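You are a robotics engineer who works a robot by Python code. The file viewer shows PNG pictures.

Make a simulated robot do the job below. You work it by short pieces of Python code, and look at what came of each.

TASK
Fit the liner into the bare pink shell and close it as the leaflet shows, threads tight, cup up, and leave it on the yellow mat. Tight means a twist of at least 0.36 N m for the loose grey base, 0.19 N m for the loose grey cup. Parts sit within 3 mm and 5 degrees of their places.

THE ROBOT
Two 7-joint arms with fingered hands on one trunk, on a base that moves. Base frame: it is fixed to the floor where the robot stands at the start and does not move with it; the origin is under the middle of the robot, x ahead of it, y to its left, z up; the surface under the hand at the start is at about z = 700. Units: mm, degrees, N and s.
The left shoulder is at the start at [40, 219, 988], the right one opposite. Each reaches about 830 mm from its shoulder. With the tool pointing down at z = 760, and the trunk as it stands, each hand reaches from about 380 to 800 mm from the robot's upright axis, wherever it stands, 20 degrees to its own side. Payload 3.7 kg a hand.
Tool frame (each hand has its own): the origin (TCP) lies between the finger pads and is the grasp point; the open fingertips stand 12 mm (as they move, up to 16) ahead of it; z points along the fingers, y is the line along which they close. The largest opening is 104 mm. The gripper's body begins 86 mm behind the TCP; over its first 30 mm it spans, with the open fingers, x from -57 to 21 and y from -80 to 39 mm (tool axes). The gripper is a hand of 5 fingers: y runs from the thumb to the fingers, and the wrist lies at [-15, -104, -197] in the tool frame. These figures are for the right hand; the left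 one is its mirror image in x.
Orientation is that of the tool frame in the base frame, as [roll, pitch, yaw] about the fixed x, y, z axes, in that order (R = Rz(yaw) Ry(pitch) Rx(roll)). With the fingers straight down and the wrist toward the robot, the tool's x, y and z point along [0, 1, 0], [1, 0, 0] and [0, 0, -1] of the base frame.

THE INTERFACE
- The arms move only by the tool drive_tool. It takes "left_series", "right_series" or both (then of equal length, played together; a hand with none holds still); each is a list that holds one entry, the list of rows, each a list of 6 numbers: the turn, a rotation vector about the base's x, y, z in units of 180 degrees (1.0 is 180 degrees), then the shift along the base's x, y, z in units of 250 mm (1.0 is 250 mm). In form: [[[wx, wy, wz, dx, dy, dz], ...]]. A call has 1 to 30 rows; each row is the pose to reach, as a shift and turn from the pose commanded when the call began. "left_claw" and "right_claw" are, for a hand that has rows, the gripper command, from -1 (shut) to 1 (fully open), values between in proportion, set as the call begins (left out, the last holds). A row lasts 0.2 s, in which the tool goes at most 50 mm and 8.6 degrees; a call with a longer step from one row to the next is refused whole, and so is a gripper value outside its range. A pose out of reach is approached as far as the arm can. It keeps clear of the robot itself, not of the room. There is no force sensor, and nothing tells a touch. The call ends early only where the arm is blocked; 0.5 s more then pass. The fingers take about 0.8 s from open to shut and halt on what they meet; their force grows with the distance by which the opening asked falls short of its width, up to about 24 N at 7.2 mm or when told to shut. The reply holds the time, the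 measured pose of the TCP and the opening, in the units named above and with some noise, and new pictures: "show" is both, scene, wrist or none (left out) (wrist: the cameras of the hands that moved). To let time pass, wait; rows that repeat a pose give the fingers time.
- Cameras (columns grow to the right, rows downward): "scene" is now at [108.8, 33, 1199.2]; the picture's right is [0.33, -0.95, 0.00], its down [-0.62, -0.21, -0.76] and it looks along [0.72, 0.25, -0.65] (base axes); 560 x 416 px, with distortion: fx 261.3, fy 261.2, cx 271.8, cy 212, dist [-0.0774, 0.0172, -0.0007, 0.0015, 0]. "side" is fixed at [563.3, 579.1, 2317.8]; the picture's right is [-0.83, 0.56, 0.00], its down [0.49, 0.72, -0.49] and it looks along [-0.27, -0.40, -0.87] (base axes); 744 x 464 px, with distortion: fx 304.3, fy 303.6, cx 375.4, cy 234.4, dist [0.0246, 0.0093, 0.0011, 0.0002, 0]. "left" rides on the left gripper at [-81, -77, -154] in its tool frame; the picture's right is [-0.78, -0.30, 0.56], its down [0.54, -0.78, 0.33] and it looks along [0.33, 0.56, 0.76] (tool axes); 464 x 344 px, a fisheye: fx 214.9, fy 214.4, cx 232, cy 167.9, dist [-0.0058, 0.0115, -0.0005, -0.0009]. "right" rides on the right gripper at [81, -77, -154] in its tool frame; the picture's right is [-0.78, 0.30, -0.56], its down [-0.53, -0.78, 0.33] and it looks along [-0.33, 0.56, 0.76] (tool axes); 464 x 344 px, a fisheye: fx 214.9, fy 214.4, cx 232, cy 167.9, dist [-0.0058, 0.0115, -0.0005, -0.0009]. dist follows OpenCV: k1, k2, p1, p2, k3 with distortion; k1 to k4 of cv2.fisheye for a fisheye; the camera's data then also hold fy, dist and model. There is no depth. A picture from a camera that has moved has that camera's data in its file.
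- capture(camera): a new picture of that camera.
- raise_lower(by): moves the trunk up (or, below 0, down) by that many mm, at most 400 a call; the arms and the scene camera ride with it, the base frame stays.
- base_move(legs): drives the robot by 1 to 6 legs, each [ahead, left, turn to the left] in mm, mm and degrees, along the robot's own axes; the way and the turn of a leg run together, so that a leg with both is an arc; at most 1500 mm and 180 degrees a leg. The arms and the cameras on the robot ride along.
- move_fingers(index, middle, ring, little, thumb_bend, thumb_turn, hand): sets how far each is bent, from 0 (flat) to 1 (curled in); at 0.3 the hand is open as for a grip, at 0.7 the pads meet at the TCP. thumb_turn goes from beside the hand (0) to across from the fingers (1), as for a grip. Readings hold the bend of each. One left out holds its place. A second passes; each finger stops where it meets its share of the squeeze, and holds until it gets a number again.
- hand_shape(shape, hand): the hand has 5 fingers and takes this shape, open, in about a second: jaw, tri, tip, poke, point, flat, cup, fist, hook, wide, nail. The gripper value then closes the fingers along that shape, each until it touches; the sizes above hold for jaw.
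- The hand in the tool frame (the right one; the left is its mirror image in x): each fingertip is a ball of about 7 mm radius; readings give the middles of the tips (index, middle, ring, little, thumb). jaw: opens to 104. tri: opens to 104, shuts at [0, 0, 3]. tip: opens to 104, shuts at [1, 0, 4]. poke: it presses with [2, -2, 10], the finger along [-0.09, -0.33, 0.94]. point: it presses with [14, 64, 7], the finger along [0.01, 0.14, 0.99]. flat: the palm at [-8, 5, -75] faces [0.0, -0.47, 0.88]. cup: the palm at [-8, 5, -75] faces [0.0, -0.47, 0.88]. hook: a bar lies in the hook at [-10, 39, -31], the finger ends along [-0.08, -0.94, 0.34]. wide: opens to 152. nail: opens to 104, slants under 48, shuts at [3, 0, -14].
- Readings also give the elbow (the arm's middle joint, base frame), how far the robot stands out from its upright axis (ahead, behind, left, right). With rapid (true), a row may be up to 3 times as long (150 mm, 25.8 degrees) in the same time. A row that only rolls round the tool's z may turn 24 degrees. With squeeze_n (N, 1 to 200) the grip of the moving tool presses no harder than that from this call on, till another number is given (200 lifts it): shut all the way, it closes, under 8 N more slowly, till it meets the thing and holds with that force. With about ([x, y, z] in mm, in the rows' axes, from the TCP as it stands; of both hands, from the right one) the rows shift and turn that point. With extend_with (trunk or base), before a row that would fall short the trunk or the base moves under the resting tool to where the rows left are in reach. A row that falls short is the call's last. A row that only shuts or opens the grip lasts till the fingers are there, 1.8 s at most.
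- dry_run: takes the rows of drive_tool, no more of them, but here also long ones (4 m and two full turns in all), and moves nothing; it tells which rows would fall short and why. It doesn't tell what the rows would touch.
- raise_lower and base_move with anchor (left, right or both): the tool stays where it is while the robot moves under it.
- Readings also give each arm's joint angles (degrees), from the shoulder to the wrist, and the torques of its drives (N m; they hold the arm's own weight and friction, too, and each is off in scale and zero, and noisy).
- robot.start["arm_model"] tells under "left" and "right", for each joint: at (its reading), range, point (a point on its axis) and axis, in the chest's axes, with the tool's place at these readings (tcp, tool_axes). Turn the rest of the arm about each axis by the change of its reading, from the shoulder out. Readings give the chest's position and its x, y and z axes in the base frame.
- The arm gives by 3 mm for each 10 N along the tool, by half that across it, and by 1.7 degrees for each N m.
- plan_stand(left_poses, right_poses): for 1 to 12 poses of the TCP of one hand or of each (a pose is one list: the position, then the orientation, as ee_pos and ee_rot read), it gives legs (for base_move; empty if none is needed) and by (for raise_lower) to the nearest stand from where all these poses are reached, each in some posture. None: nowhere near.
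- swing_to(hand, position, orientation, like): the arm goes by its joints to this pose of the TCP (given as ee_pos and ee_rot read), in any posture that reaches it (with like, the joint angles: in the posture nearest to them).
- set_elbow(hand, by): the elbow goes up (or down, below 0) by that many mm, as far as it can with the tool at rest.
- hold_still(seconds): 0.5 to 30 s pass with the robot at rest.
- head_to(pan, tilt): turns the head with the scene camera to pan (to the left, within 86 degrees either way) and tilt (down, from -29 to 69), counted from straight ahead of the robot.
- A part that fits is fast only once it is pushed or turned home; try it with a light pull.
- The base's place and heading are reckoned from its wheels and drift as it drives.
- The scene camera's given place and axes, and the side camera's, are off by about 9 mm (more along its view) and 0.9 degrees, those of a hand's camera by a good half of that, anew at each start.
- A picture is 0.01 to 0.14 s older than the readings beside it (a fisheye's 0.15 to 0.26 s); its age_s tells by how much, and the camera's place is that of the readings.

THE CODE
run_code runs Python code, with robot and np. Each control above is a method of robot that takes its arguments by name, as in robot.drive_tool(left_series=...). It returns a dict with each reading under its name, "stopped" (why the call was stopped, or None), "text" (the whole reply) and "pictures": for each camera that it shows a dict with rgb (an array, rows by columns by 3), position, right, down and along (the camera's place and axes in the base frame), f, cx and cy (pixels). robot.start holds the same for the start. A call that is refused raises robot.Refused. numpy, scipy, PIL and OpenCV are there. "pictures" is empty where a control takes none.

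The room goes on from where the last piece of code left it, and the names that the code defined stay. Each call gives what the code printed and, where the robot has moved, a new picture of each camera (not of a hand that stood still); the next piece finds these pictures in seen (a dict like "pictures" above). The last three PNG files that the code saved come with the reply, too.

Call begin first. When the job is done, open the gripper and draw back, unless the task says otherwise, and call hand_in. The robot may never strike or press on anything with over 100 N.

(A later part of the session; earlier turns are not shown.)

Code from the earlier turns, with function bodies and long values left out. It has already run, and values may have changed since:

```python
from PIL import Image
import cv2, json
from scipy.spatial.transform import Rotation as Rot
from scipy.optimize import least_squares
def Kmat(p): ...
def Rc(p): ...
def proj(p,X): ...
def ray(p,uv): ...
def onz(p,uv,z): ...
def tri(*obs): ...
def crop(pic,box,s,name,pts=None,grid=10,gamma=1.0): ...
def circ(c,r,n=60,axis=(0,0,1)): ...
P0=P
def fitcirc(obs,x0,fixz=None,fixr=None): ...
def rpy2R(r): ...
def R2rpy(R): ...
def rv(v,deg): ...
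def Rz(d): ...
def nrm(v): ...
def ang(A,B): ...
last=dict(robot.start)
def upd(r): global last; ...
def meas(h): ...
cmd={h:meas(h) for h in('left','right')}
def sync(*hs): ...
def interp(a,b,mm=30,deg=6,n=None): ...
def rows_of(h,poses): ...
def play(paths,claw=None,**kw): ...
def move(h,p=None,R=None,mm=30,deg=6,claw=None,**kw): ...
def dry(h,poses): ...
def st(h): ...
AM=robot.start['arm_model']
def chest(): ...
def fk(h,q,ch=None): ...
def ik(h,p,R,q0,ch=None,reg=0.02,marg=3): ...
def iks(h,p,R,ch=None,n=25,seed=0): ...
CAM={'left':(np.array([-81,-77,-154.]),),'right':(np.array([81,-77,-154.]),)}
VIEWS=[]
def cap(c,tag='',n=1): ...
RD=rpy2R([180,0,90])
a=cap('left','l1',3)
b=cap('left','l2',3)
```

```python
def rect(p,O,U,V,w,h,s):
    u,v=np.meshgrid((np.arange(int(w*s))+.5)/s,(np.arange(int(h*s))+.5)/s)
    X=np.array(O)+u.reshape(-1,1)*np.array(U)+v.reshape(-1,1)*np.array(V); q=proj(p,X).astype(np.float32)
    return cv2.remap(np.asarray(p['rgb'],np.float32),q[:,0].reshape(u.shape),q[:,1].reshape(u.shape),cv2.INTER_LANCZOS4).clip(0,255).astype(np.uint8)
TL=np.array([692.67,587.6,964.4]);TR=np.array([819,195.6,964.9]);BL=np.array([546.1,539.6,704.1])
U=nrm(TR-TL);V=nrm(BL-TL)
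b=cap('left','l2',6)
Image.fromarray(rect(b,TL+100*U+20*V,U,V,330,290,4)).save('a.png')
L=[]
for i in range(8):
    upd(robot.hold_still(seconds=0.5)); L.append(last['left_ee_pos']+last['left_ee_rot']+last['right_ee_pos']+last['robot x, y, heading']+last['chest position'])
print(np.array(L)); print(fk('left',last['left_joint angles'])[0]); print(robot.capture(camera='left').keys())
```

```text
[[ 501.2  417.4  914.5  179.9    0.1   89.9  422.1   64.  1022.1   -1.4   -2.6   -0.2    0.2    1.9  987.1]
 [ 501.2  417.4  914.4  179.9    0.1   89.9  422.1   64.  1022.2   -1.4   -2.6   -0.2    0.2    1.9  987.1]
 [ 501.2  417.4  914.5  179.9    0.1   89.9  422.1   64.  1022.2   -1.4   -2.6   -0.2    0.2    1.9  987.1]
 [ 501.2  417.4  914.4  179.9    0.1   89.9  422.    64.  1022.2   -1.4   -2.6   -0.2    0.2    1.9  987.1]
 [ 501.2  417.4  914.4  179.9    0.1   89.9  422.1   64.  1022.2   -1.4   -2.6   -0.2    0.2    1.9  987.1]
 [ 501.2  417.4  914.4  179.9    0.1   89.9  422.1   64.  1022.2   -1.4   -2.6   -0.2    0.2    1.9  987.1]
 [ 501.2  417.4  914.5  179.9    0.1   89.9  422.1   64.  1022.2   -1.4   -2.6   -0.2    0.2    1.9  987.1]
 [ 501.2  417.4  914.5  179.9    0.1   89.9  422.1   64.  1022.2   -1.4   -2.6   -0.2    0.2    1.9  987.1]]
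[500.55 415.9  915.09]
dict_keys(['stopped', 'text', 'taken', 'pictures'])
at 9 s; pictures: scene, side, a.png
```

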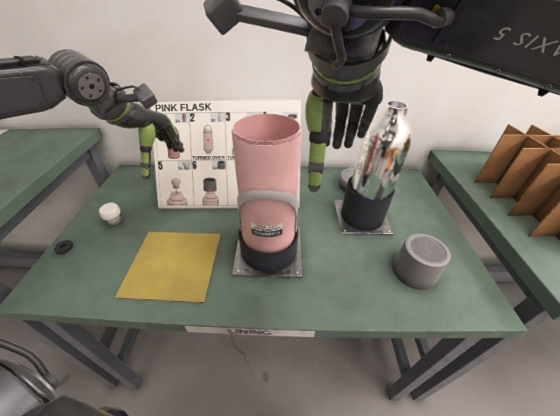

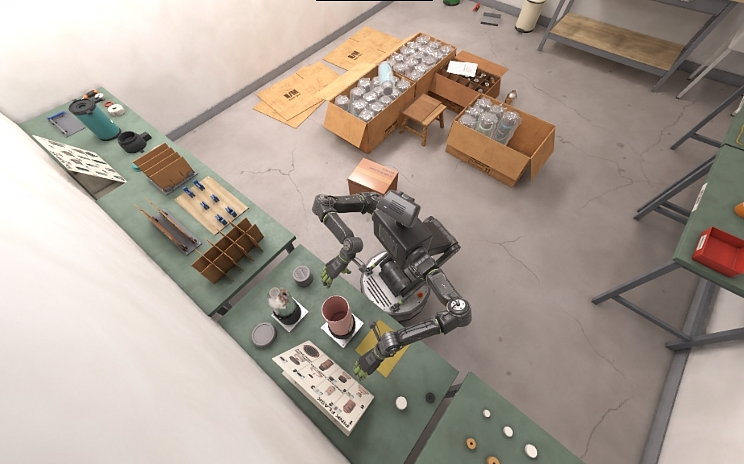

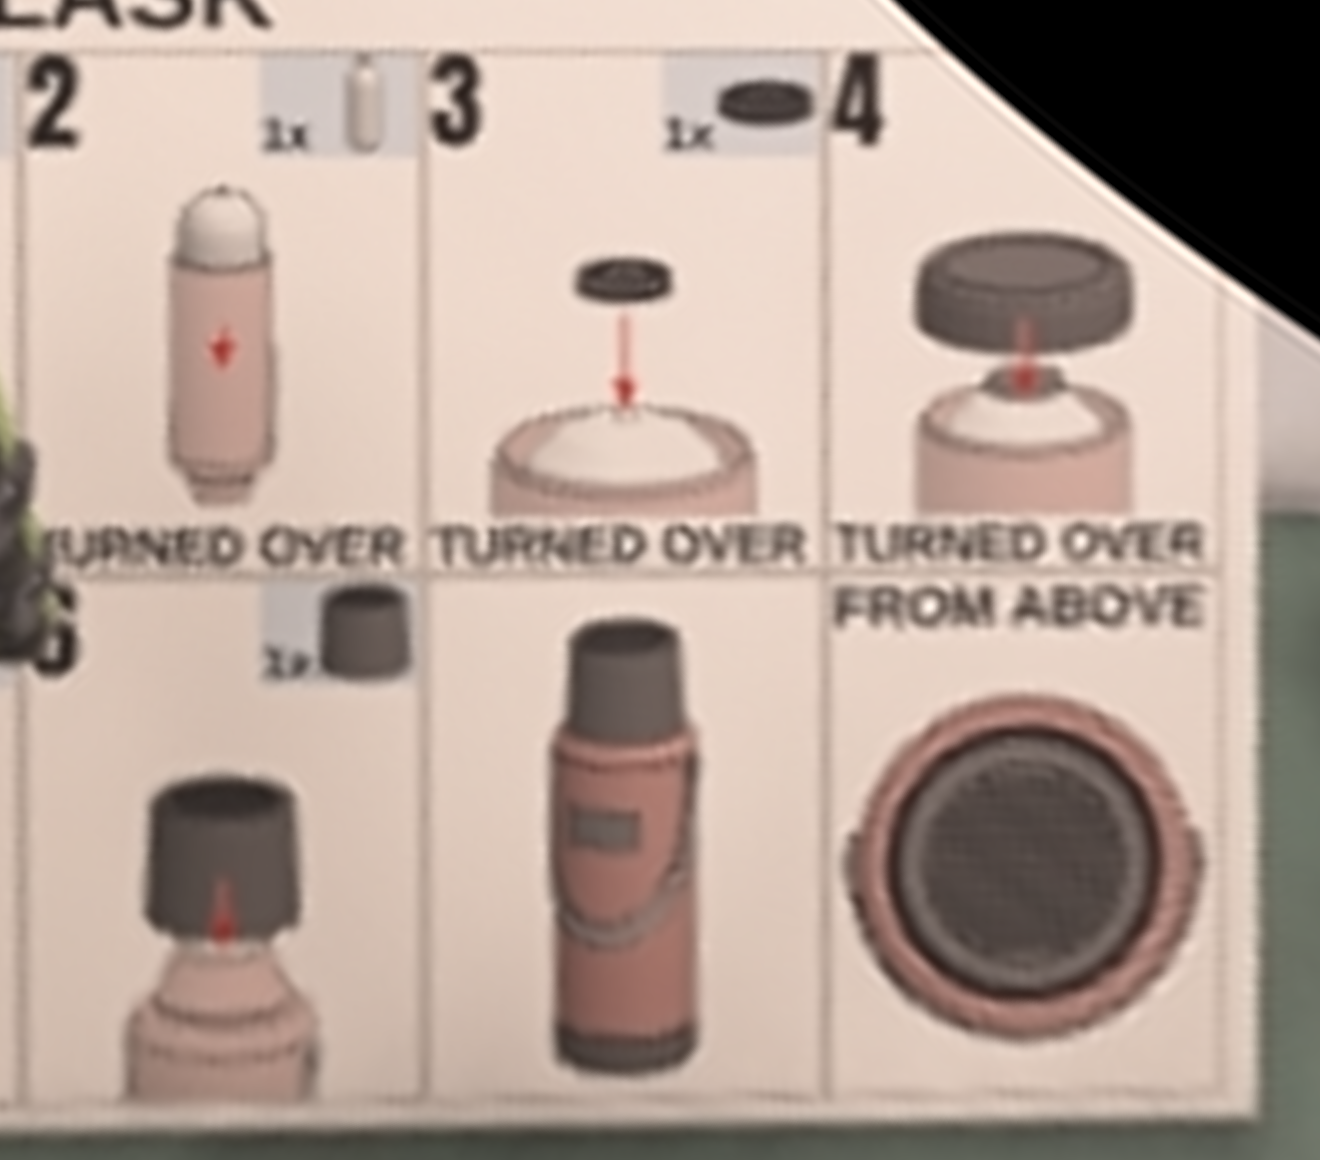

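```python
def look(h,tag,n=3,t=0.6):
    upd(robot.hold_still(seconds=t)); p=cap(h,tag,n); st(h); return p
move('left',[400,480,960],Rz(-35)@RD); a=look('left','l3')
move('left',[340,560,900],Rz(-10)@RD); b=look('left','l4')
move('left',[400,440,1080],Rz(-30)@rv([0,1,0],-20)@RD); c=look('left','l5')
for p in VIEWS:
    if p['cam'] in('left','right'):
        h=p['cam']; s=p['state']; R=rpy2R(s[h+'_ee_rot']); print(p['tag'],h,R.T@(p['position']-s[h+'_ee_pos']),np.degrees(Rot.from_matrix(Rc(p)@R).as_rotvec()), fk(h,s[h+'_joint angles'],(np.array(s['chest position']),np.array(s['chest axes']).T))[0]-s[h+'_ee_pos'])
for p,n in zip((a,b,c),'abc'): crop(p,(0,0,464,344),2.5,n+'.png',grid=20)
```

```text
left pos [397.7 478.1 961.6] err [-2.3 -1.9  1.6] rerr [-0.16  0.11  0.1 ] w 103.5 q [3.1, 97.5, 21.2, 88.3, 117.1, -82.9, -30.7] tq [5.75, 14.44, 6.73, -0.8, 0.4, 0.77, 0.08]
left pos [340.8 558.1 902.4] err [ 0.8 -1.9  2.4] rerr [0.13 0.18 0.4 ] w 103.5 q [0.6, 68.4, 49.9, 97.0, 79.4, -104.4, -16.4] tq [5.04, 15.22, 4.76, 2.15, 0.25, 0.78, 0.03]
left pos [ 401.8  439.4 1080.8] err [ 1.8 -0.6  0.8] rerr [ 0.15  0.26 -0.  ] w 103.5 q [9.6, 96.0, 32.7, 90.9, 119.3, -78.4, -18.4] tq [5.55, 13.02, 5.94, -0.87, 0.31, 0.95, 0.03]
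start left [ -80.9   -75.29 -155.19] [ 38.72  38.37 143.78] [-0.32 -2.09  0.42]
start right [  82.66  -77.87 -153.95] [  38.57  -38.66 -143.61] [ 0.39 -2.91 -1.39]
l1 left [ -82.    -77.19 -152.99] [ 38.65  38.42 143.69] [ 0.2  -2.84 -0.35]
l2 left [ -80.6   -77.66 -153.56] [ 38.64  38.41 143.68] [-1.18 -1.71 -0.48]
l2 left [ -80.6   -77.66 -153.56] [ 38.64  38.41 143.68] [-1.18 -1.71 -0.48]
l3 left [ -81.41  -75.02 -154.12] [ 38.75  38.22 143.59] [ 0.73 -2.27  0.45]
l4 left [ -81.    -77.46 -154.27] [ 38.72  38.68 143.46] [ 0.6  -0.41  2.17]
l5 left [ -82.43  -77.17 -154.03] [ 38.65  38.56 143.62] [ 1.01 -0.59  1.3 ]
at 16 s; pictures: scene, left, side, a.png, b.png, c.png
```

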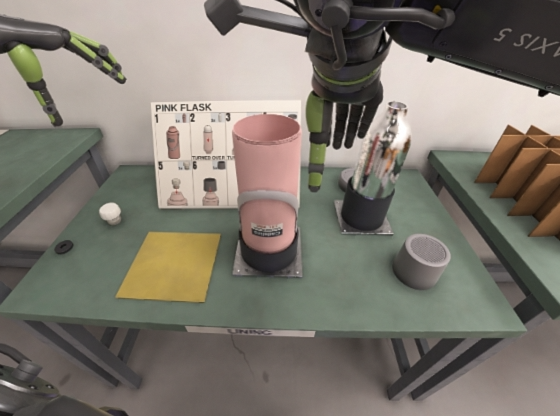

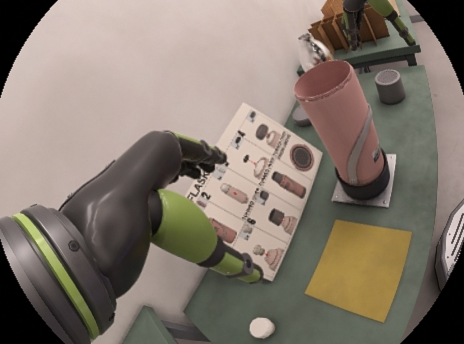

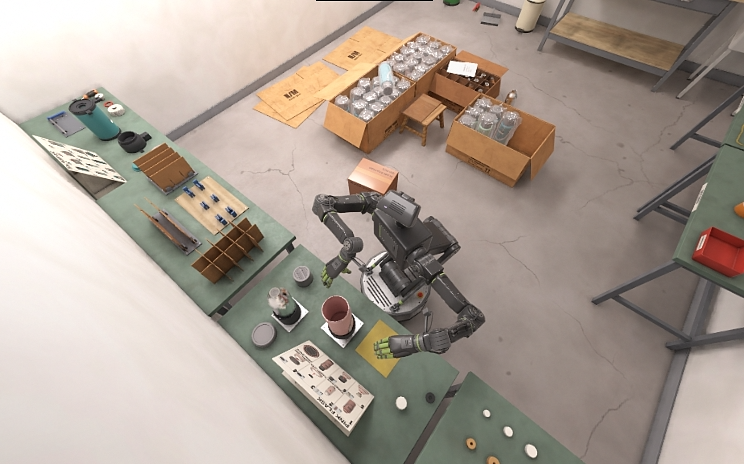

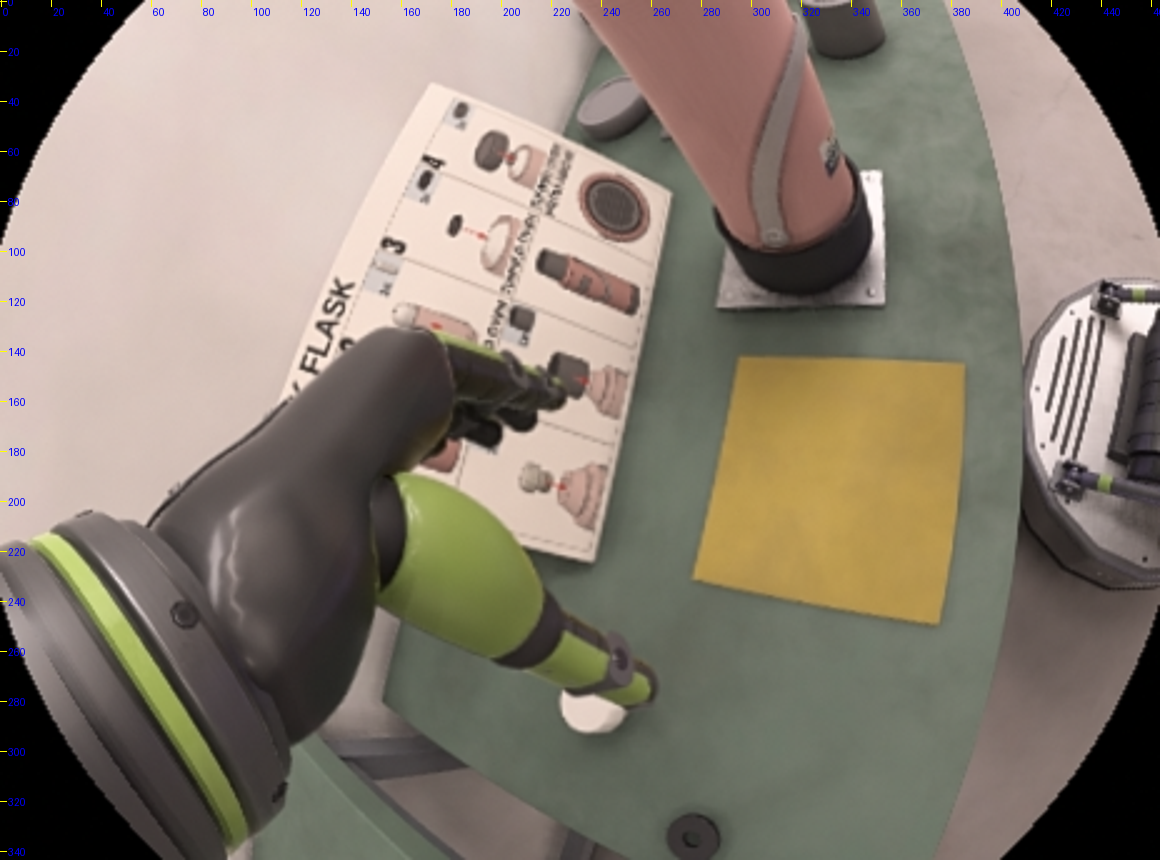

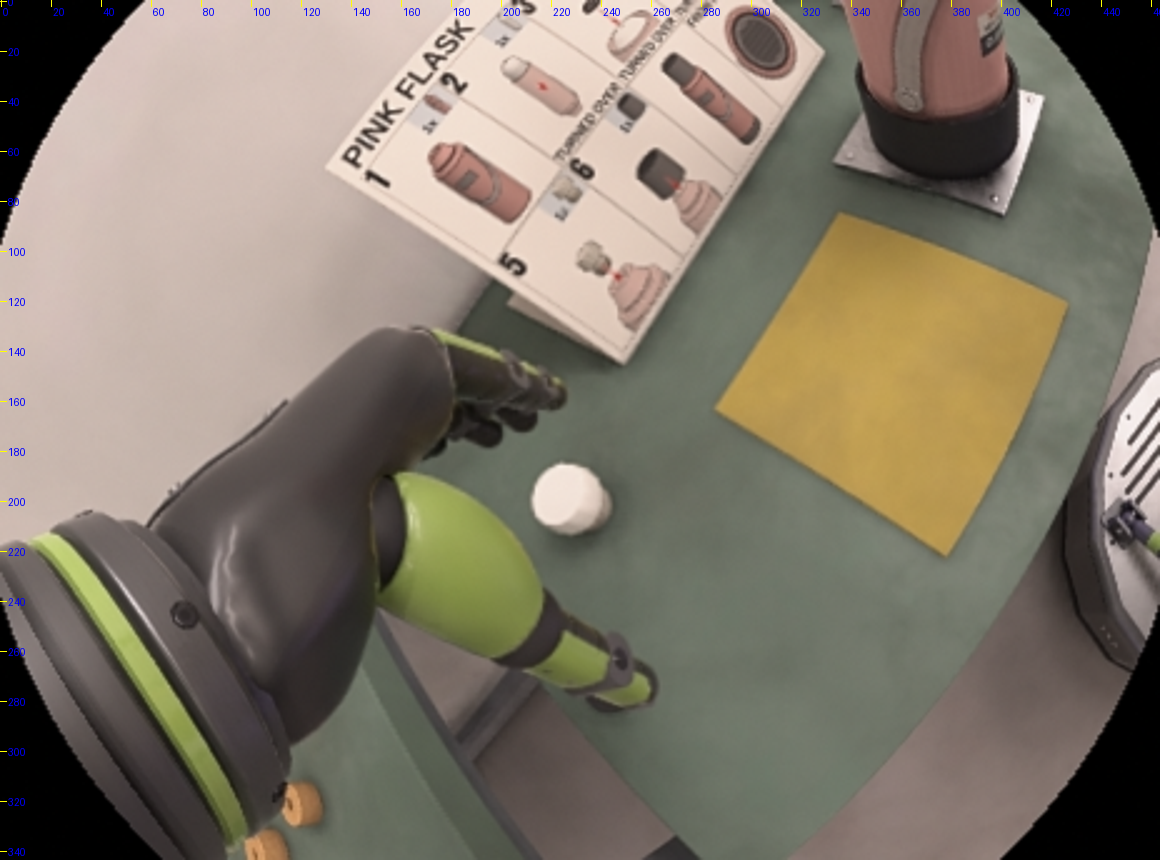

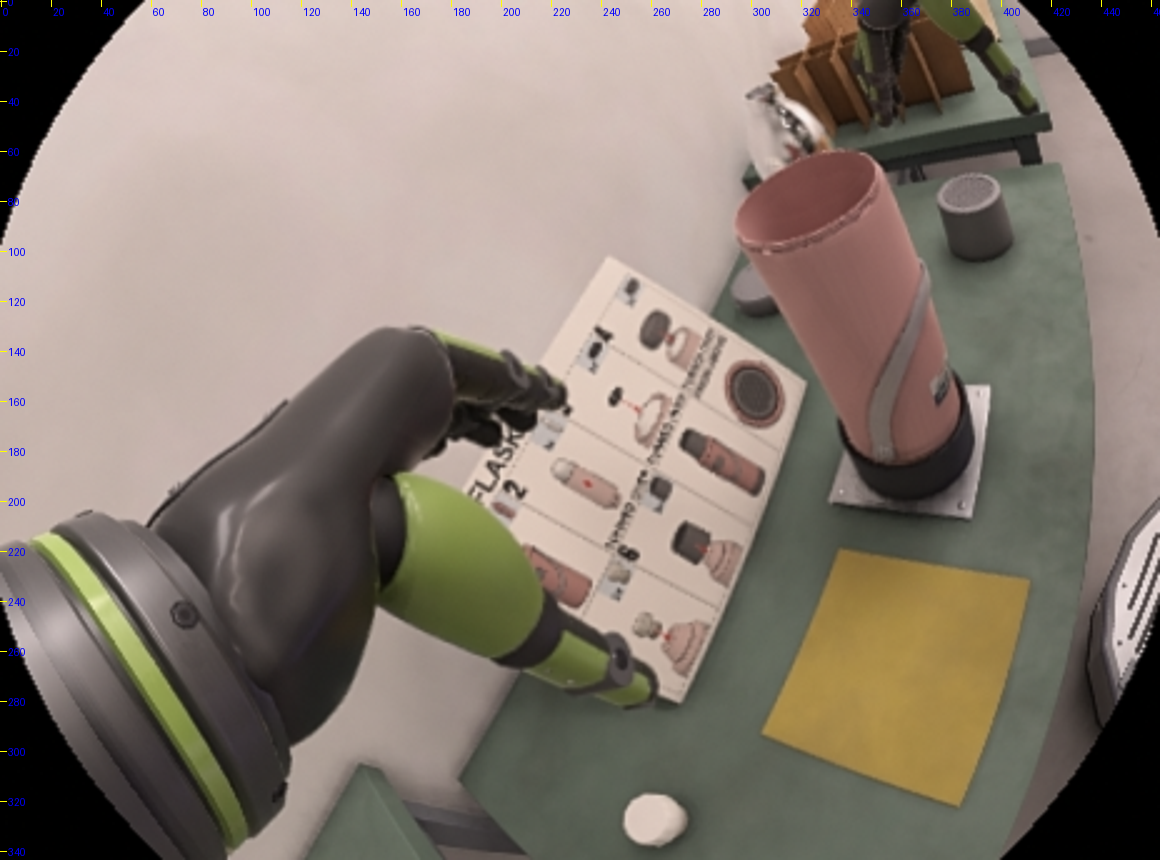

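```python
move('left',[330,450,1040],RD)
move('right',[400,30,1100],RD); 
move('right',[440,-40,1130],Rz(20)@RD); a=look('right','r1')
move('right',[440,-150,1080],Rz(50)@rv([0,1,0],-15)@RD); b=look('right','r2')
move('right',[470,-260,960],Rz(40)@rv([0,1,0],-25)@RD); c=look('right','r3')
cap('scene','s1',3)
for p,n in zip((a,b,c),'abc'): crop(p,(0,0,464,344),2.5,n+'.png',grid=20)
for p in VIEWS:
    if p['cam'] in('left','right'):
        h=p['cam']; s=p['state']; R=p['cmd'][h][1]; print(p['tag'],h,p['position']-R@CAM[h][0]-p['cmd'][h][0],np.degrees(Rot.from_matrix(Rc(p)@R).as_rotvec()), s['chest position'])
```

```text
right pos [ 441.5  -40.4 1128.6] err [ 1.5 -0.4 -1.4] rerr [ 0.22 -0.03 -0.  ] w 103.6 q [128.9, 24.5, -77.0, 85.8, -82.1, 94.0, -133.2] tq [11.67, -0.11, 4.1, -2.7, -0.75, -0.78, -0.04]
right pos [ 441.  -150.6 1080.1] err [ 1.  -0.6  0.1] rerr [ 0.06  0.08 -0.1 ] w 103.6 q [110.5, 54.9, -65.1, 103.3, -72.4, 74.7, -171.8] tq [11.39, -2.64, 4.92, -1.94, -0.21, -1.08, -0.04]
right pos [ 451.9 -196.1 1033. ] err [-18.1  63.9  73. ] rerr [-3.81  4.11  5.7 ] w 103.6 q [72.1, 50.3, -21.9, 111.1, -90.8, 88.6, -172.4] tq [12.1, 2.51, 3.86, -0.24, -0.22, -1.13, -0.05]
start left [1.71 0.1  1.19] [ 38.72  38.37 143.78] [-0.5, 1.3, 987.0]
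start right [-0.87  1.66 -0.05] [  38.57  -38.66 -143.61] [-0.5, 1.3, 987.0]
l1 left [ 0.8 -0.3  0.7] [ 38.52  38.6  143.63] [-0.0, 1.4, 987.0]
l2 left [ 0.1 -1.7  4.4] [ 38.47  38.46 143.64] [-0.1, 1.9, 987.1]
l2 left [ 0.1 -1.7  4.4] [ 38.47  38.46 143.64] [-0.1, 1.9, 987.1]
l3 left [-0.57 -3.11  2.  ] [ 38.55  38.27 143.78] [-0.2, 2.2, 987.1]
l4 left [ 1.3 -2.8  2.8] [ 38.97  38.31 143.81] [0.8, 3.4, 988.3]
l5 left [ 1.48 -2.07  1.42] [ 38.54  38.17 143.68] [0.9, 3.3, 988.3]
r1 right [ 0.66  1.02 -0.7 ] [  38.54  -38.52 -143.77] [0.2, 2.0, 987.7]
r2 right [0.78 0.84 0.98] [  38.54  -38.51 -143.78] [-0.2, 1.3, 987.3]
r3 right [-7.02 57.14 85.47] [  31.64  -33.14 -140.6 ] [0.0, 1.5, 989.4]
at 25 s; pictures: scene, right, left, side, a.png, b.png, c.png
```

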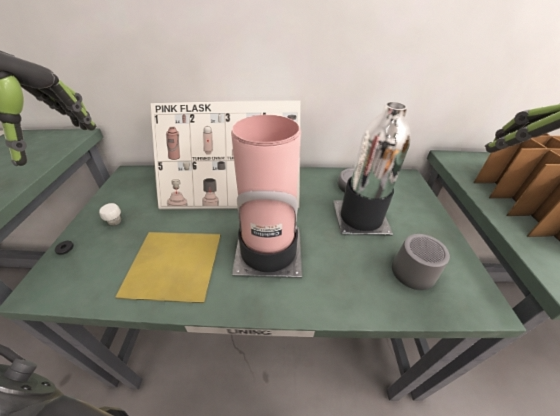

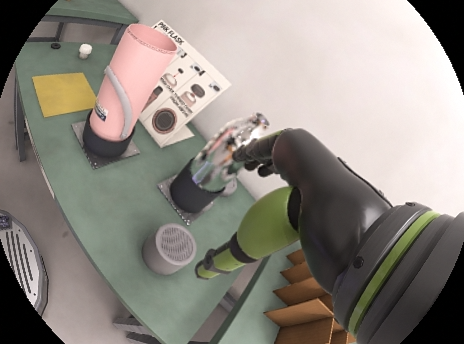

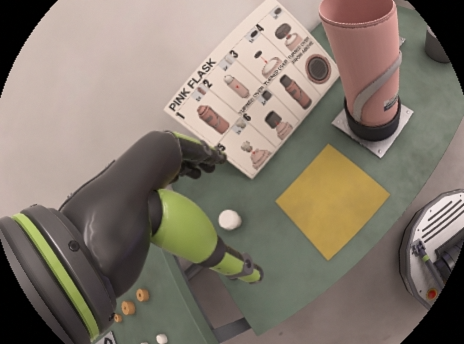

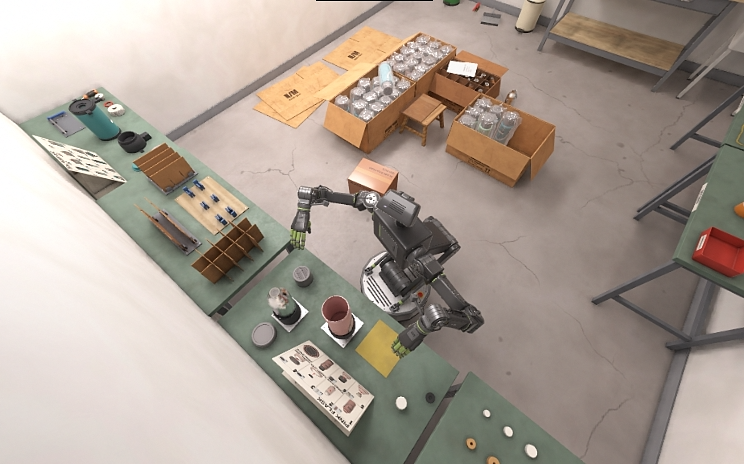

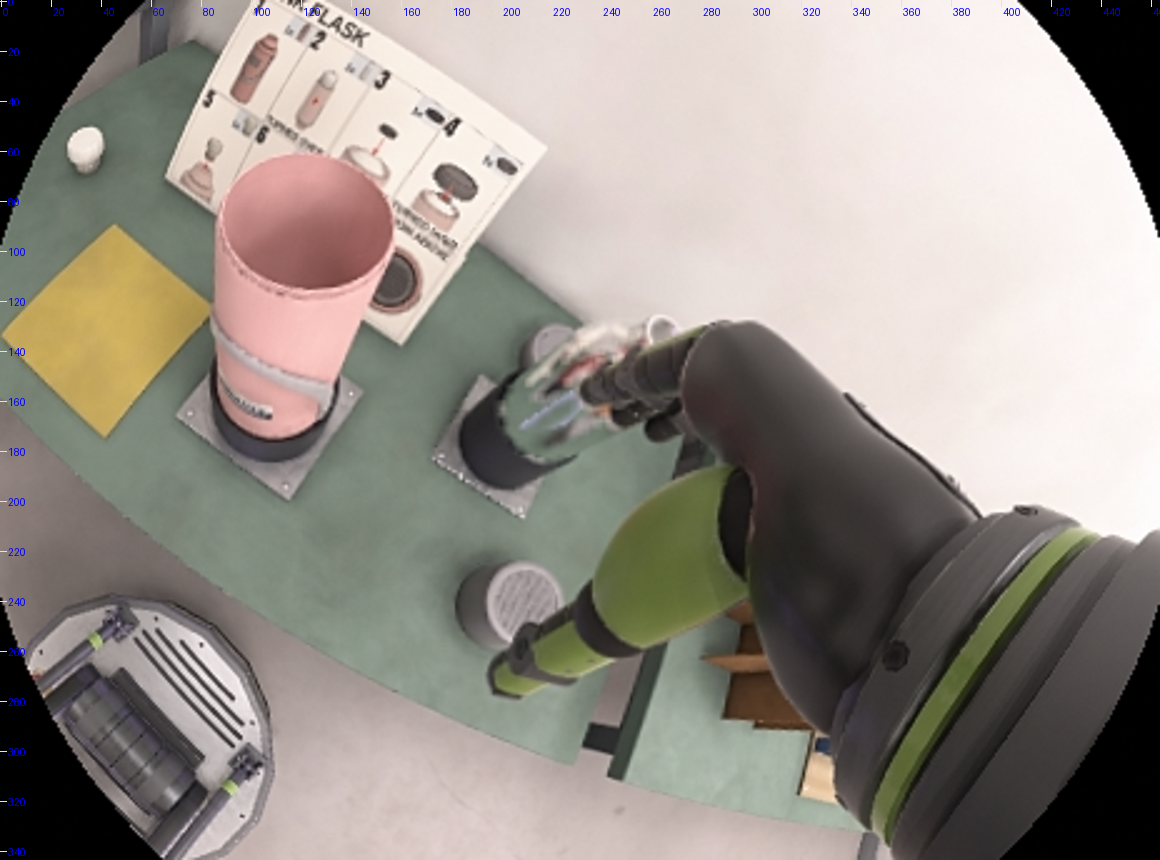

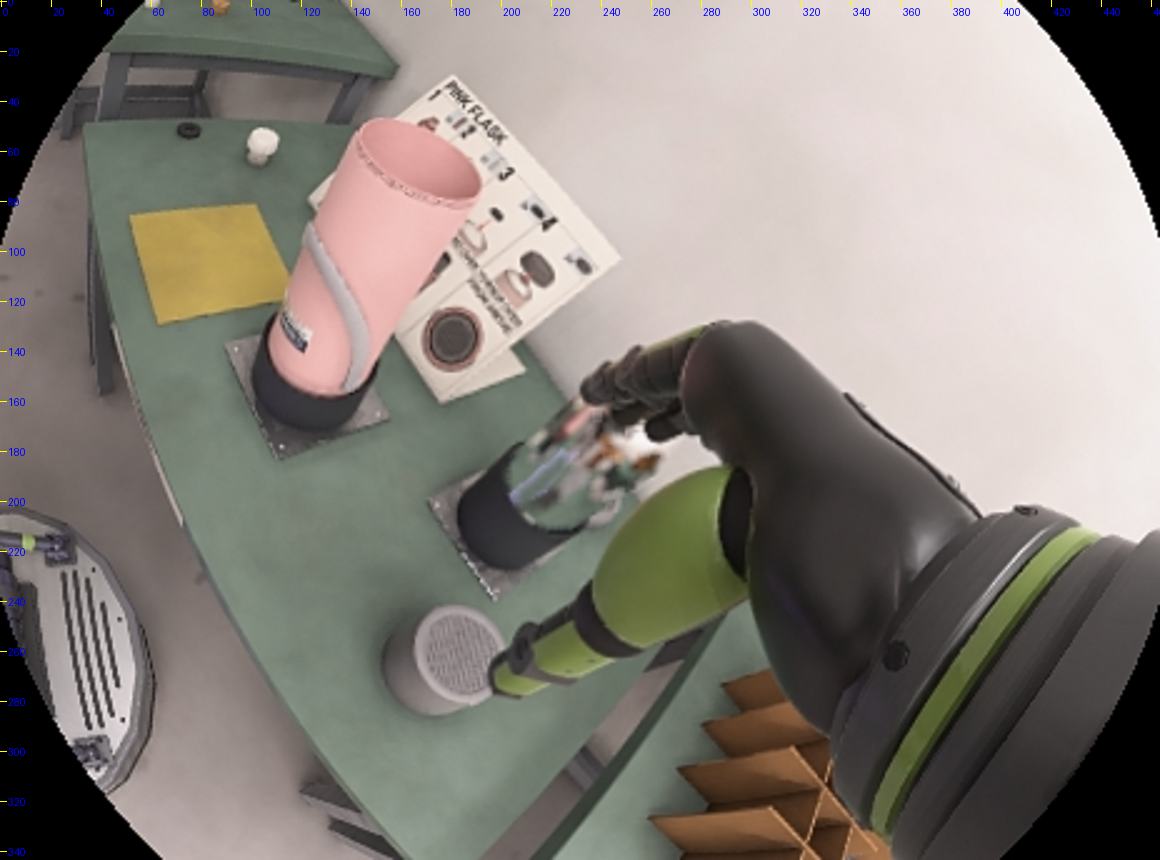

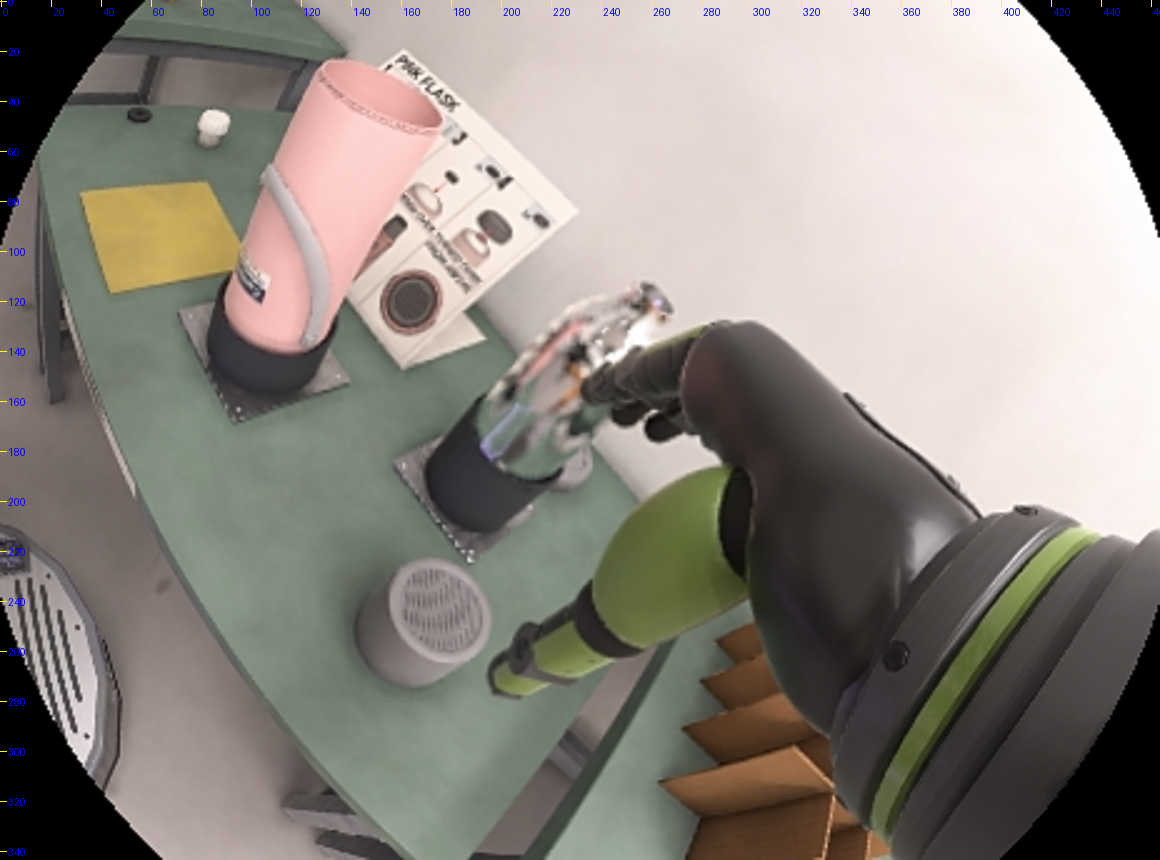

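```python
sync('right')
def play(paths,claw=None,tol=7,**kw):
    n=max(len(v) for v in paths.values()); paths={h:list(v)+[v[-1]]*(n-len(v)) for h,v in paths.items()}
    for i in range(0,n,30):
        a={h+'_series':[rows_of(h,v[i:i+30])] for h,v in paths.items()}
        if claw and i==0: a.update({h+'_claw':float(c) for h,c in claw.items()})
        r=upd(robot.drive_tool(**a,**kw))
        extra=[l for l in r['text'].split('\n') if not any(l.startswith(k) for k in('time','left_','right_','trunk tr','robot x','stands','chest','head pan'))]
        if extra: print('MSG',extra)
        bad=bool(r.get('stopped'))
        for h,v in paths.items():
            cmd[h]=v[i:i+30][-1]; p,R=meas(h)
            if np.linalg.norm(p-cmd[h][0])>tol or ang(R,cmd[h][1])>4: print('OFF',h,p-cmd[h][0],ang(R,cmd[h][1])); bad=True
        if bad: sync(*paths.keys()); return False
    return True
def V_(tag,cam): return [p for p in VIEWS if p['tag']==tag and p['cam']==cam][-1]
def px(d,s,o=(0,0)): return {k:(v[0]/s-.5+o[0],v[1]/s-.5+o[1]) for k,v in d.items()}
OBS=[(V_('l1','left'),px(dict(M2=(813,398),M3=(983,548),M4=(802,725),M1=(664,556),TL=(354,309),BL=(603,492)),2.5)),
(V_('l3','left'),px(dict(M2=(738,356),M3=(965,364),M4=(940,626),M1=(693,579),TR=(431,82),BR=(672,192),BL=(594,563)),2.5)),
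(V_('l4','left'),px(dict(M2=(839,212),M3=(1069,303),M4=(947,557),M1=(714,408),TL=(325,167),BL=(625,364),BR=(826,52)),2.5)),
(V_('l5','left'),px(dict(M2=(839,548),M3=(1031,579),M4=(960,807),M1=(761,734),TR=(608,256),BR=(807,381),BL=(681,703)),2.5)),
(V_('l2','left'),px(dict(TL=(146,514),BL=(616,830),BR=(1078,284),M2=(1011,681)),3.5,(60,0))),
(V_('r1','right'),px(dict(M1=(115,224),M4=(1,335),M3=(105,438),TR=(548,148),BL=(165,178),BR=(402,345)),2.5)),
(V_('r2','right'),px(dict(M1=(256,204),M4=(129,215),M3=(159,324),TL=(453,74),TR=(622,258),BL=(307,200),BR=(442,403)),2.5)),
(V_('r3','right'),px(dict(M1=(208,181),M4=(80,192),M3=(111,293),TL=(403,49),TR=(579,211),BR=(405,369)),2.5)),
(V_('start','scene'),{**px(dict(M1=(594,258),M2=(955,268),M3=(875,611),M4=(426,587),BL=(645,141)),5,(30,180)),**px(dict(TL=(66,73),TR=(966,62)),6,(140,90))}),
(V_('start','side'),px(dict(M3=(750,347),M4=(901,472),M1=(779,641),M2=(625,501),TR=(208,543),BR=(397,451),BL=(721,733),TL=(591,932)),5,(230,250)))]
CAL={c:np.zeros(6) for c in('left','right','scene','side')}
def adj(p,x):
    R=Rc(p); u,s,vt=np.linalg.svd(R); R=u@vt
    q=dict(p); q['position']=p['position']+R.T@x[:3]; R2=Rot.from_rotvec(np.radians(x[3:])).as_matrix().T@R
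    q['right'],q['down'],q['along']=R2; return q
def C(p): return adj(p,CAL[p['cam']])
names=['M1','M2','M3','M4','TL','TR','BL','BR']
X0=np.array([tri(*[(p,o[n]) for p,o in OBS if n in o])[0] for n in names])
cams=list(CAL)
def f(x):
    cal=x[:24].reshape(4,6); X=x[24:48].reshape(8,3); dv=x[48:].reshape(-1,6); out=[]
    for (p,o),d in zip(OBS,dv):
        q=adj(p,cal[cams.index(p['cam'])]+d); out+=list(((proj(q,[X[names.index(n)] for n in o])-np.array(list(o.values())))/.35).ravel())
    out+=list((cal/np.array([[3,3,3,.35,.35,.35]]*2+[[5,5,7,.6,.6,.6]]*2)).ravel())+list((dv/np.array([.8,.8,.8,.08,.08,.08])).ravel())
    out+=list((X[:4,2]-X[:4,2].mean())/.2)
    return np.array(out)
s=least_squares(f,np.r_[np.zeros(24),X0.ravel(),np.zeros(6*len(OBS))])
cov=np.linalg.inv(s.jac.T@s.jac); sd=np.sqrt(np.diag(cov))
print(s.x[:24].reshape(4,6)); print(sd[:24].reshape(4,6)); print(s.x[24:48].reshape(8,3)); print(sd[24:48].reshape(8,3)); print(s.x[48:].reshape(-1,6)); print(np.sqrt(np.mean(s.fun[:130]**2))*.35)
for i,c in enumerate(cams): CAL[c]=s.x[6*i:6*i+6]
LM=dict(zip(names,s.x[24:48].reshape(8,3)))
```

```text
[[ 0.03  1.2   2.58  0.21  0.15 -0.37]
 [ 0.42  0.09 -2.87 -0.2  -0.08  0.6 ]
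 [-4.27  1.85 -5.49 -0.79  0.24  0.46]
 [ 2.73 -6.54  6.76 -0.1  -0.15 -0.21]]
[[1.74 1.54 1.55 0.15 0.16 0.15]
 [2.12 2.1  1.95 0.16 0.17 0.15]
 [2.65 3.12 2.26 0.24 0.22 0.18]
 [4.27 4.37 4.55 0.18 0.18 0.22]]
[[454.02 505.63 703.18]
 [511.38 315.79 703.19]
 [320.58 258.61 703.18]
 [263.45 448.87 703.2 ]
 [692.07 593.03 960.68]
 [819.84 193.16 962.34]
 [544.51 539.44 703.67]
 [678.57 143.69 705.54]]
[[1.49 1.54 2.1 ]
 [1.45 1.44 2.09]
 [1.37 1.43 2.08]
 [1.44 1.51 2.09]
 [1.84 1.81 2.13]
 [1.93 1.82 2.21]
 [1.64 1.62 2.38]
 [1.73 1.66 2.41]]
[[-0.42 -0.18  0.03  0.   -0.04  0.01]
 [ 0.31 -0.32 -0.19  0.05  0.03  0.04]
 [ 0.19  0.55 -0.61 -0.02  0.07 -0.14]
 [-0.18  0.79  0.85 -0.06 -0.05  0.06]
 [ 0.1  -0.75  0.1   0.03  0.    0.02]
 [ 0.43  0.03 -0.17  0.03  0.04 -0.05]
 [ 0.26  0.05  0.1  -0.    0.04  0.05]
 [-0.66 -0.07 -0.13 -0.04 -0.08  0.03]
 [-0.11  0.05 -0.07 -0.01  0.    0.01]
 [ 0.07 -0.17  0.09 -0.   -0.   -0.  ]]
0.26583713002418113
at 25 s; pictures: none, as the robot has not moved
```

```python
from scipy.ndimage import map_coordinates
def sil(p,c,a,r):
    # the two silhouette points of a cylinder (axis a) at the section with centre c
    d=p['position']-c; d=d-a*(d@a); L=np.linalg.norm(d); u=d/L; v=np.cross(a,u); co=r/L; si=np.sqrt(max(0,1-co*co))
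    return c+r*(co*u+si*v),c+r*(co*u-si*v)
def edge(p,uv,n,w=3.0):
    t=np.arange(-w,w+.01,.1); P_=uv[None]+t[:,None]*n[None]; tt=np.array([-n[1],n[0]])
    im=np.asarray(p['rgb'],float)
    v=np.mean([np.stack([map_coordinates(im[...,k],[P_[:,1]+o*tt[1],P_[:,0]+o*tt[0]],order=1,mode='nearest') for k in range(3)],1) for o in(-1,0,1)],0)
    g=np.linalg.norm(v[10:]-v[:-10],axis=1); i=g.argmax()
    if i==0 or i==len(g)-1: return None,0
    m=np.clip(g-.6*g[i],0,None); m[np.abs(np.arange(len(g))-i)>12]=0
    return uv+n*((t[5:-5]*m).sum()/m.sum()),g[i]
def cyl_edges(p,c,a,r,ts,sides=(0,1),w=3,thr=12):
    out=[]
    for t in ts:
        for s in sides:
            X=sil(p,c+a*t,a,r)[s]; q=proj(p,[X,X+a]); d=nrm(q[1]-q[0]); n=np.array([-d[1],d[0]])
            if not(2<q[0,0]<p['rgb'].shape[1]-3 and 2<q[0,1]<p['rgb'].shape[0]-3): continue
            e,g=edge(p,q[0],n,w)
            if e is not None and g>thr: out.append(e)
    return out
def raydist(p,uvs,c,a):
    out=[]
    for uv in uvs:
        n=nrm(np.cross(ray(p,uv),a)); out.append(abs((c-p['position'])@n))
    return np.array(out)
def fitcyl(views,c,a,r,ts,fixa=False,fixr=False,w=3,it=2,thr=12):
    c=np.array(c,float); a=nrm(a)
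    for k in range(it):
        E=[(p,cyl_edges(p,c,a,r,ts,w=w if k==0 else 2,thr=thr)) for p in views]
        D=[(p['position'],np.array([ray(p,e) for e in es])) for p,es in E if len(es)]
        u=nrm(np.cross(a,[1,0,0] if abs(a[0])<.9 else [0,1,0])); v=np.cross(a,u)
        def un(x): return c+x[0]*u+x[1]*v,nrm(a+(0 if fixa else 1)*(x[2]*u+x[3]*v)/100),r+(0 if fixr else x[4])
        def f(x):
            cc,aa,rr=un(x); o=[]
            for P_,d in D:
                n=np.cross(d,aa); n/=np.linalg.norm(n,axis=1)[:,None]; o+=list(np.abs(n@(cc-P_))-rr)
            return np.r_[o,x*.01]
        s=least_squares(f,np.zeros(5),loss='cauchy',f_scale=.7); c,a,r=un(s.x)
    i=0; rep=[]
    for P_,d in D: rep.append((len(d),round(float(np.median(np.abs(s.fun[i:i+len(d)]))),2))); i+=len(d)
    return c,a,r,rep
ZU=np.array([0,0,1.])
vs=[C(V_(*k)) for k in[('start','scene'),('s1','scene'),('start','right'),('r1','right'),('r2','right'),('r3','right'),('start','left'),('l1','left'),('l5','left'),('l3','left')]]
print(fitcyl(vs,[493,180,960],ZU,55,np.arange(-50,45,8),w=4,it=3))
def pl(l,s,o=(0,0)): return [(v[0]/s-.5+o[0],v[1]/s-.5+o[1]) for v in l]
print(fitcirc([(C(V_('r1','right')),pl([(218,215),(300,154),(394,225),(320,290),(250,270),(360,170)],2.5)),(C(V_('r3','right')),pl([(319,68),(340,59),(442,122),(420,127),(400,78),(360,103)],2.5)),(C(V_('l5','left')),pl([(736,222),(840,152),(879,175),(770,244),(780,175),(830,222)],2.5)),(C(V_('start','scene')),[(233,128),(299.5,127),(266,113.5),(266,140.5),(245,137.5),(288,137)])],[480,160,1000,55]))
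print('liner mouth',tri((C(V_('start','scene')),(397,104.5)),(C(V_('start','right')),(311.5,105)),(C(V_('r3','right')),(262,119.5)),(C(V_('r1','right')),(264,131))))
crop(V_('s1','scene'),(325,90,425,240),7,'a.png'); crop(V_('r3','right'),(140,100,290,290),6,'b.png'); crop(V_('l2','left'),(320,0,400,60),10,'c.png')
```

```text
(array([500.88, 178.64, 960.  ]), array([0.  , 0.01, 1.  ]), np.float64(59.9655265096897), [(22, 0.64), (20, 0.52), (24, 0.61), (23, 0.1), (21, 0.19), (20, 1.32), (21, 0.56), (23, 0.13), (20, 0.68), (8, 1.69)])
(array([ 499.06,  177.63, 1020.98]), np.float64(55.977108077192284), array([-1.2,  0.8, -0.2, -0.3, -0. ,  0.1, -0.8,  0.4, -0.8, -0.8, -0.4, -0.2, -0.6,  0.3,  0.4,  0.2,  1.2,  2.1, -0.3,  0.7,  0.3,  0.2,  0.2,  0.4]))
liner mouth (array([ 691.45,  -34.28, 1016.98]), [array([-1.9,  1.2]), array([ 0.6, -1.6]), array([-1.1, -0.6]), array([2.2, 2.2])])
at 25 s; pictures: a.png, b.png, c.png
```

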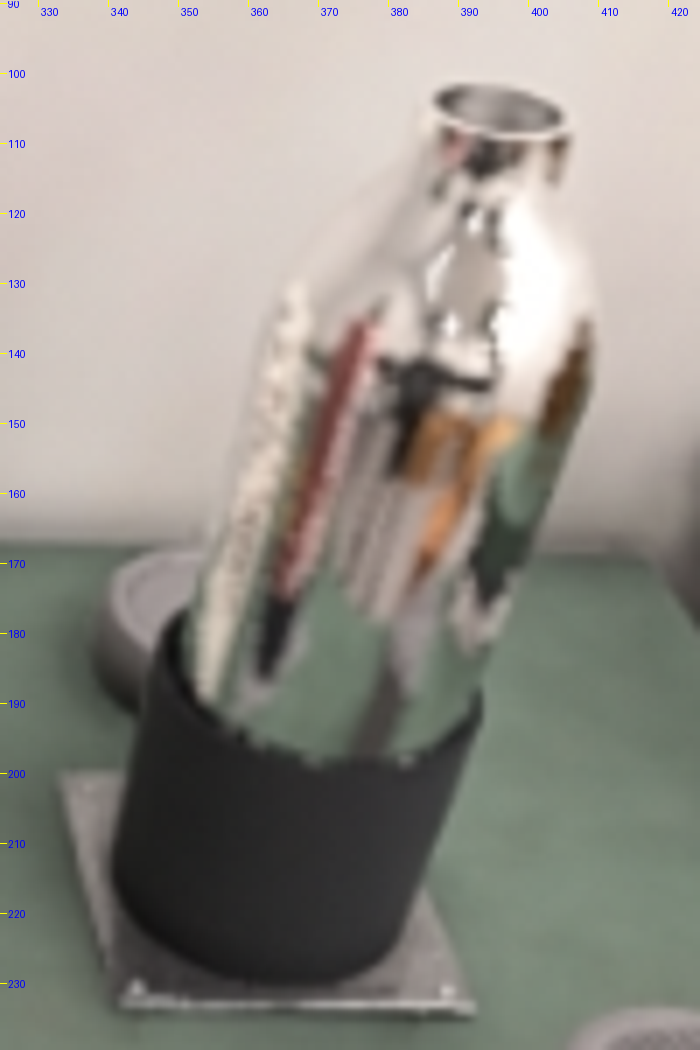

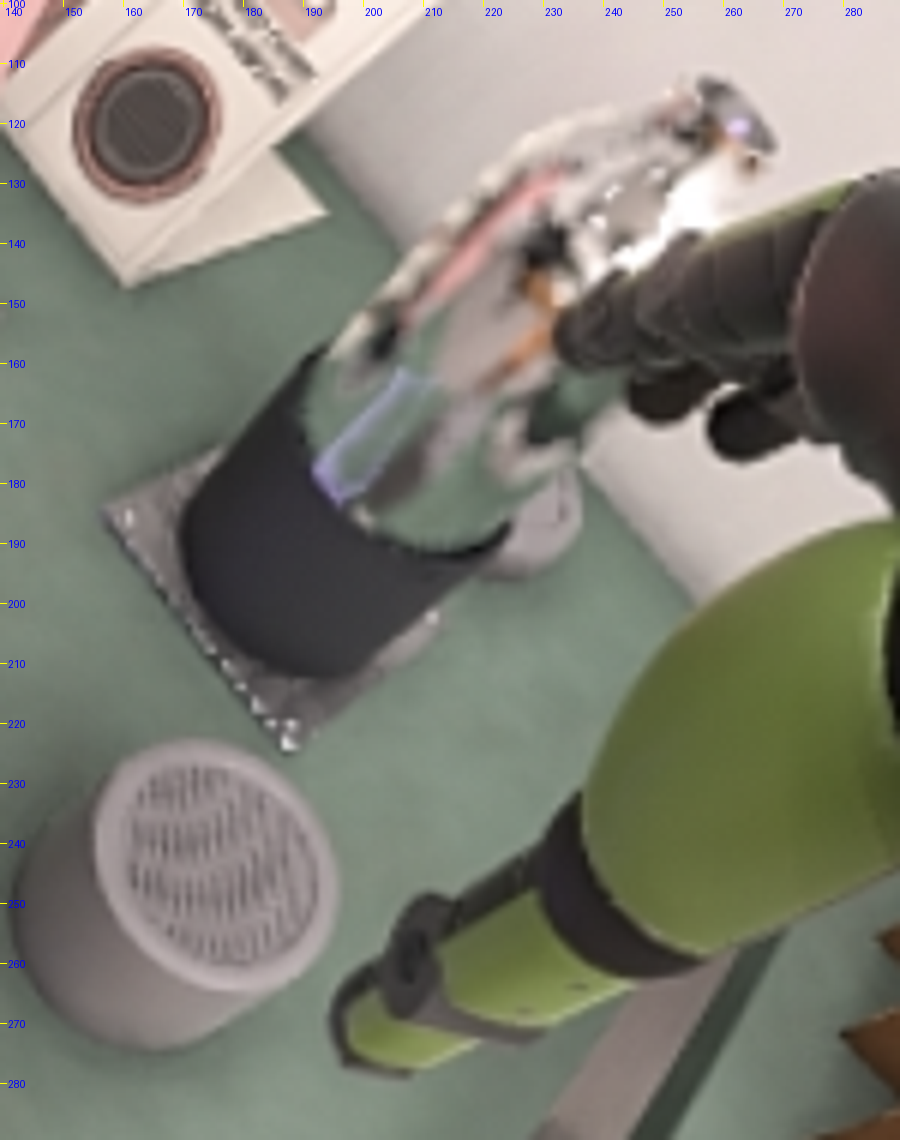

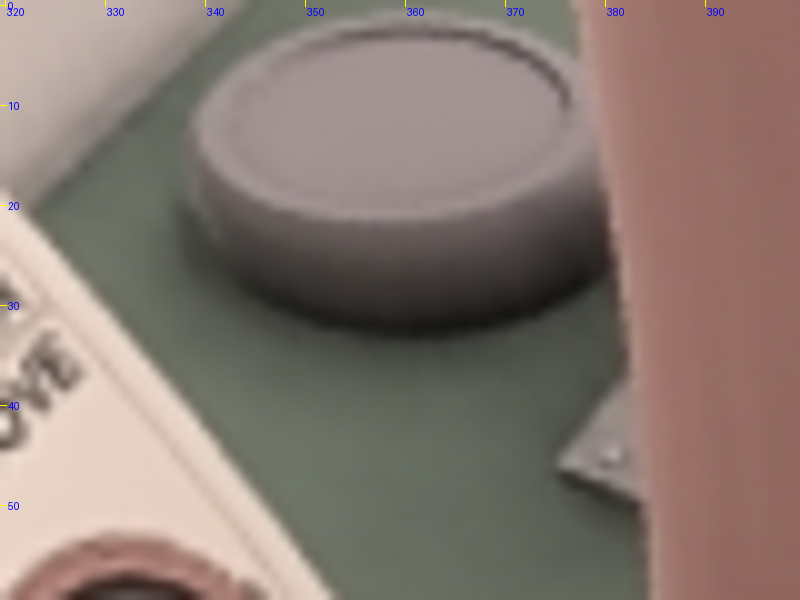

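```python
def body(p,c,a,prof,step=4):
    # silhouette dots of a body of revolution: prof=[(t,r),...]
    c=np.array(c,float); a=nrm(a); pts=[]
    for (t0,r0),(t1,r1) in zip(prof[:-1],prof[1:]):
        n=max(1,int(np.hypot(t1-t0,r1-r0)/step))
        for k in range(n):
            t=t0+(t1-t0)*k/n; r=r0+(r1-r0)*k/n
            if abs(t1-t0)<1e-6: continue
            sl=(r1-r0)/(t1-t0); d=p['position']-(c+a*t); da=d@a; d=d-a*da; L=np.linalg.norm(d); u=d/L; v=np.cross(a,u)
            co=(r+sl*da)/L
            if abs(co)<1:
                si=np.sqrt(1-co*co); pts+=[c+a*t+r*(co*u+si*v),c+a*t+r*(co*u-si*v)]
    return np.array(pts).reshape(-1,3)
vs2=[C(V_(*k)) for k in[('start','scene'),('s1','scene'),('start','right'),('r1','right'),('r2','right'),('r3','right')]]
print('holder',fitcyl(vs2,[693,-33,750],ZU,56,np.arange(-30,35,6),fixa=True,w=4,it=3))
vs3=[C(V_(*k)) for k in[('s1','scene'),('r1','right'),('r2','right'),('r3','right'),('l5','left'),('start','left')]]
print('cup',fitcyl(vs3,[545,-160,745],ZU,48,np.arange(-25,26,5),fixa=True,w=4,it=3))
print('cuptop',fitcirc([(C(V_('r3','right')),pl([(95,835),(190,740),(338,880),(250,990),(140,935),(290,780)],6,(140,100))),(C(V_('start','scene')),pl([(475,770),(545,717),(703,828),(630,885),(530,850),(650,750)],5,(310,90))),(C(V_('l5','left')),pl([(937,197),(975,173),(1001,189),(965,212)],2.5))],[545,-160,790,45]))
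print('basetop',fitcirc([(C(V_('l2','left')),pl([(193,130),(400,13),(380,222),(250,198),(520,195),(280,45)],10,(320,0))),(C(V_('start','right')),pl([(258,240),(310,185),(400,240),(290,305)],6,(180,70))),(C(V_('start','side')),pl([(108,430),(175,361),(228,405),(158,482)],5,(230,250)))],[850,5,735,58]))
print('lholdtop',fitcirc([(C(V_('s1','scene')),pl([(165,640),(330,768),(220,728),(430,755),(482,705)],7,(325,90))),(C(V_('r3','right')),pl([(303,400),(340,495),(440,552),(510,525)],6,(140,100)))],[693,-33,800,55]))
print('mouth',fitcirc([(C(V_('s1','scene')),pl([(428,105),(485,80),(570,122),(510,137)],7,(325,90))),(C(V_('start','right')),pl([(762,180),(778,152),(845,255),(828,273),(830,190),(780,240)],6,(180,70))),(C(V_('r3','right')),pl([(692,85),(780,150),(745,97),(725,132)],6,(140,100)))],[693,-33,1015,22]))
LIN=[(0,0),(3.8,19),(14.6,35),(31,46),(50,50),(235,50),(255,45),(285,24),(305,22)]
ims=[]
for k,box,s in[(('s1','scene'),(325,90,425,240),6),(('start','right'),(195,85,335,195),6)]:
    p=C(V_(*k)); ims.append(crop(p,box,s,None,pts=np.r_[body(p,[693,-33,712],ZU,LIN),circ([693,-33,1017],22,20),circ([693,-33,800],55,40)]))
def side(ims,name):
    W=sum(i.width for i in ims); H=max(i.height for i in ims); o=Image.new('RGB',(W,H)); x=0
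    for i in ims: o.paste(i,(x,0)); x+=i.width
    o.save(name)
side(ims,'a.png')
ims=[]
for k,box,s in[(('s1','scene'),(220,105,315,285),5),(('l1','left'),(305,0,430,185),5)]:
    p=C(V_(*k)); ims.append(crop(p,box,s,None,pts=np.r_[body(p,[500,178,700],ZU,[(60,59.5),(312,59.5)],8),circ([500,178,1021],56,40),circ([500,178,1011],59.5,40),circ([500,178,760],63,40)]))
side(ims,'b.png')
```

```text
holder (array([700.68, -32.63, 750.  ]), array([0., 0., 1.]), np.float64(59.478308850477326), [(22, 0.28), (22, 0.21), (18, 0.28), (22, 0.62), (22, 0.25), (22, 0.27)])
cup (array([ 540.08, -158.41,  745.  ]), array([0., 0., 1.]), np.float64(46.46162506434148), [(1, 0.03), (16, 1.99), (10, 0.9), (8, 0.82), (22, 0.59), (22, 0.34)])
cuptop (array([ 544.62, -167.36,  780.47]), np.float64(46.184691338162345), array([ 0.2,  0.8,  0. , -0.3,  1. ,  0.1, -0.9, -0.2,  0.5, -0.4, -0.7, -0.2,  0.2, -1. , -0.5,  0.9]))
basetop (array([848.49,  -0.32, 737.91]), np.float64(54.973253979275874), array([ 0. , -0.2,  0.4,  0.2,  0.5,  0.5, -0.3,  0.4,  0.7,  0.4, -0.6, -0.3, -0.8, -1.1]))
lholdtop (array([701.81, -32.78, 809.77]), np.float64(56.65602997422855), array([-0.1, -0.7, -0.4,  0. , -0.6,  0.7,  0.1,  0.7,  0.2]))
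mouth (array([ 686.38,  -35.35, 1020.94]), np.float64(21.83617631878554), array([ 1. , -0.9,  0.8,  0. , -0.3,  0.2,  0.7, -0.9, -1. , -2.2,  0.8, -0.5, -0.2, -0.1]))
at 25 s; pictures: a.png, b.png
```

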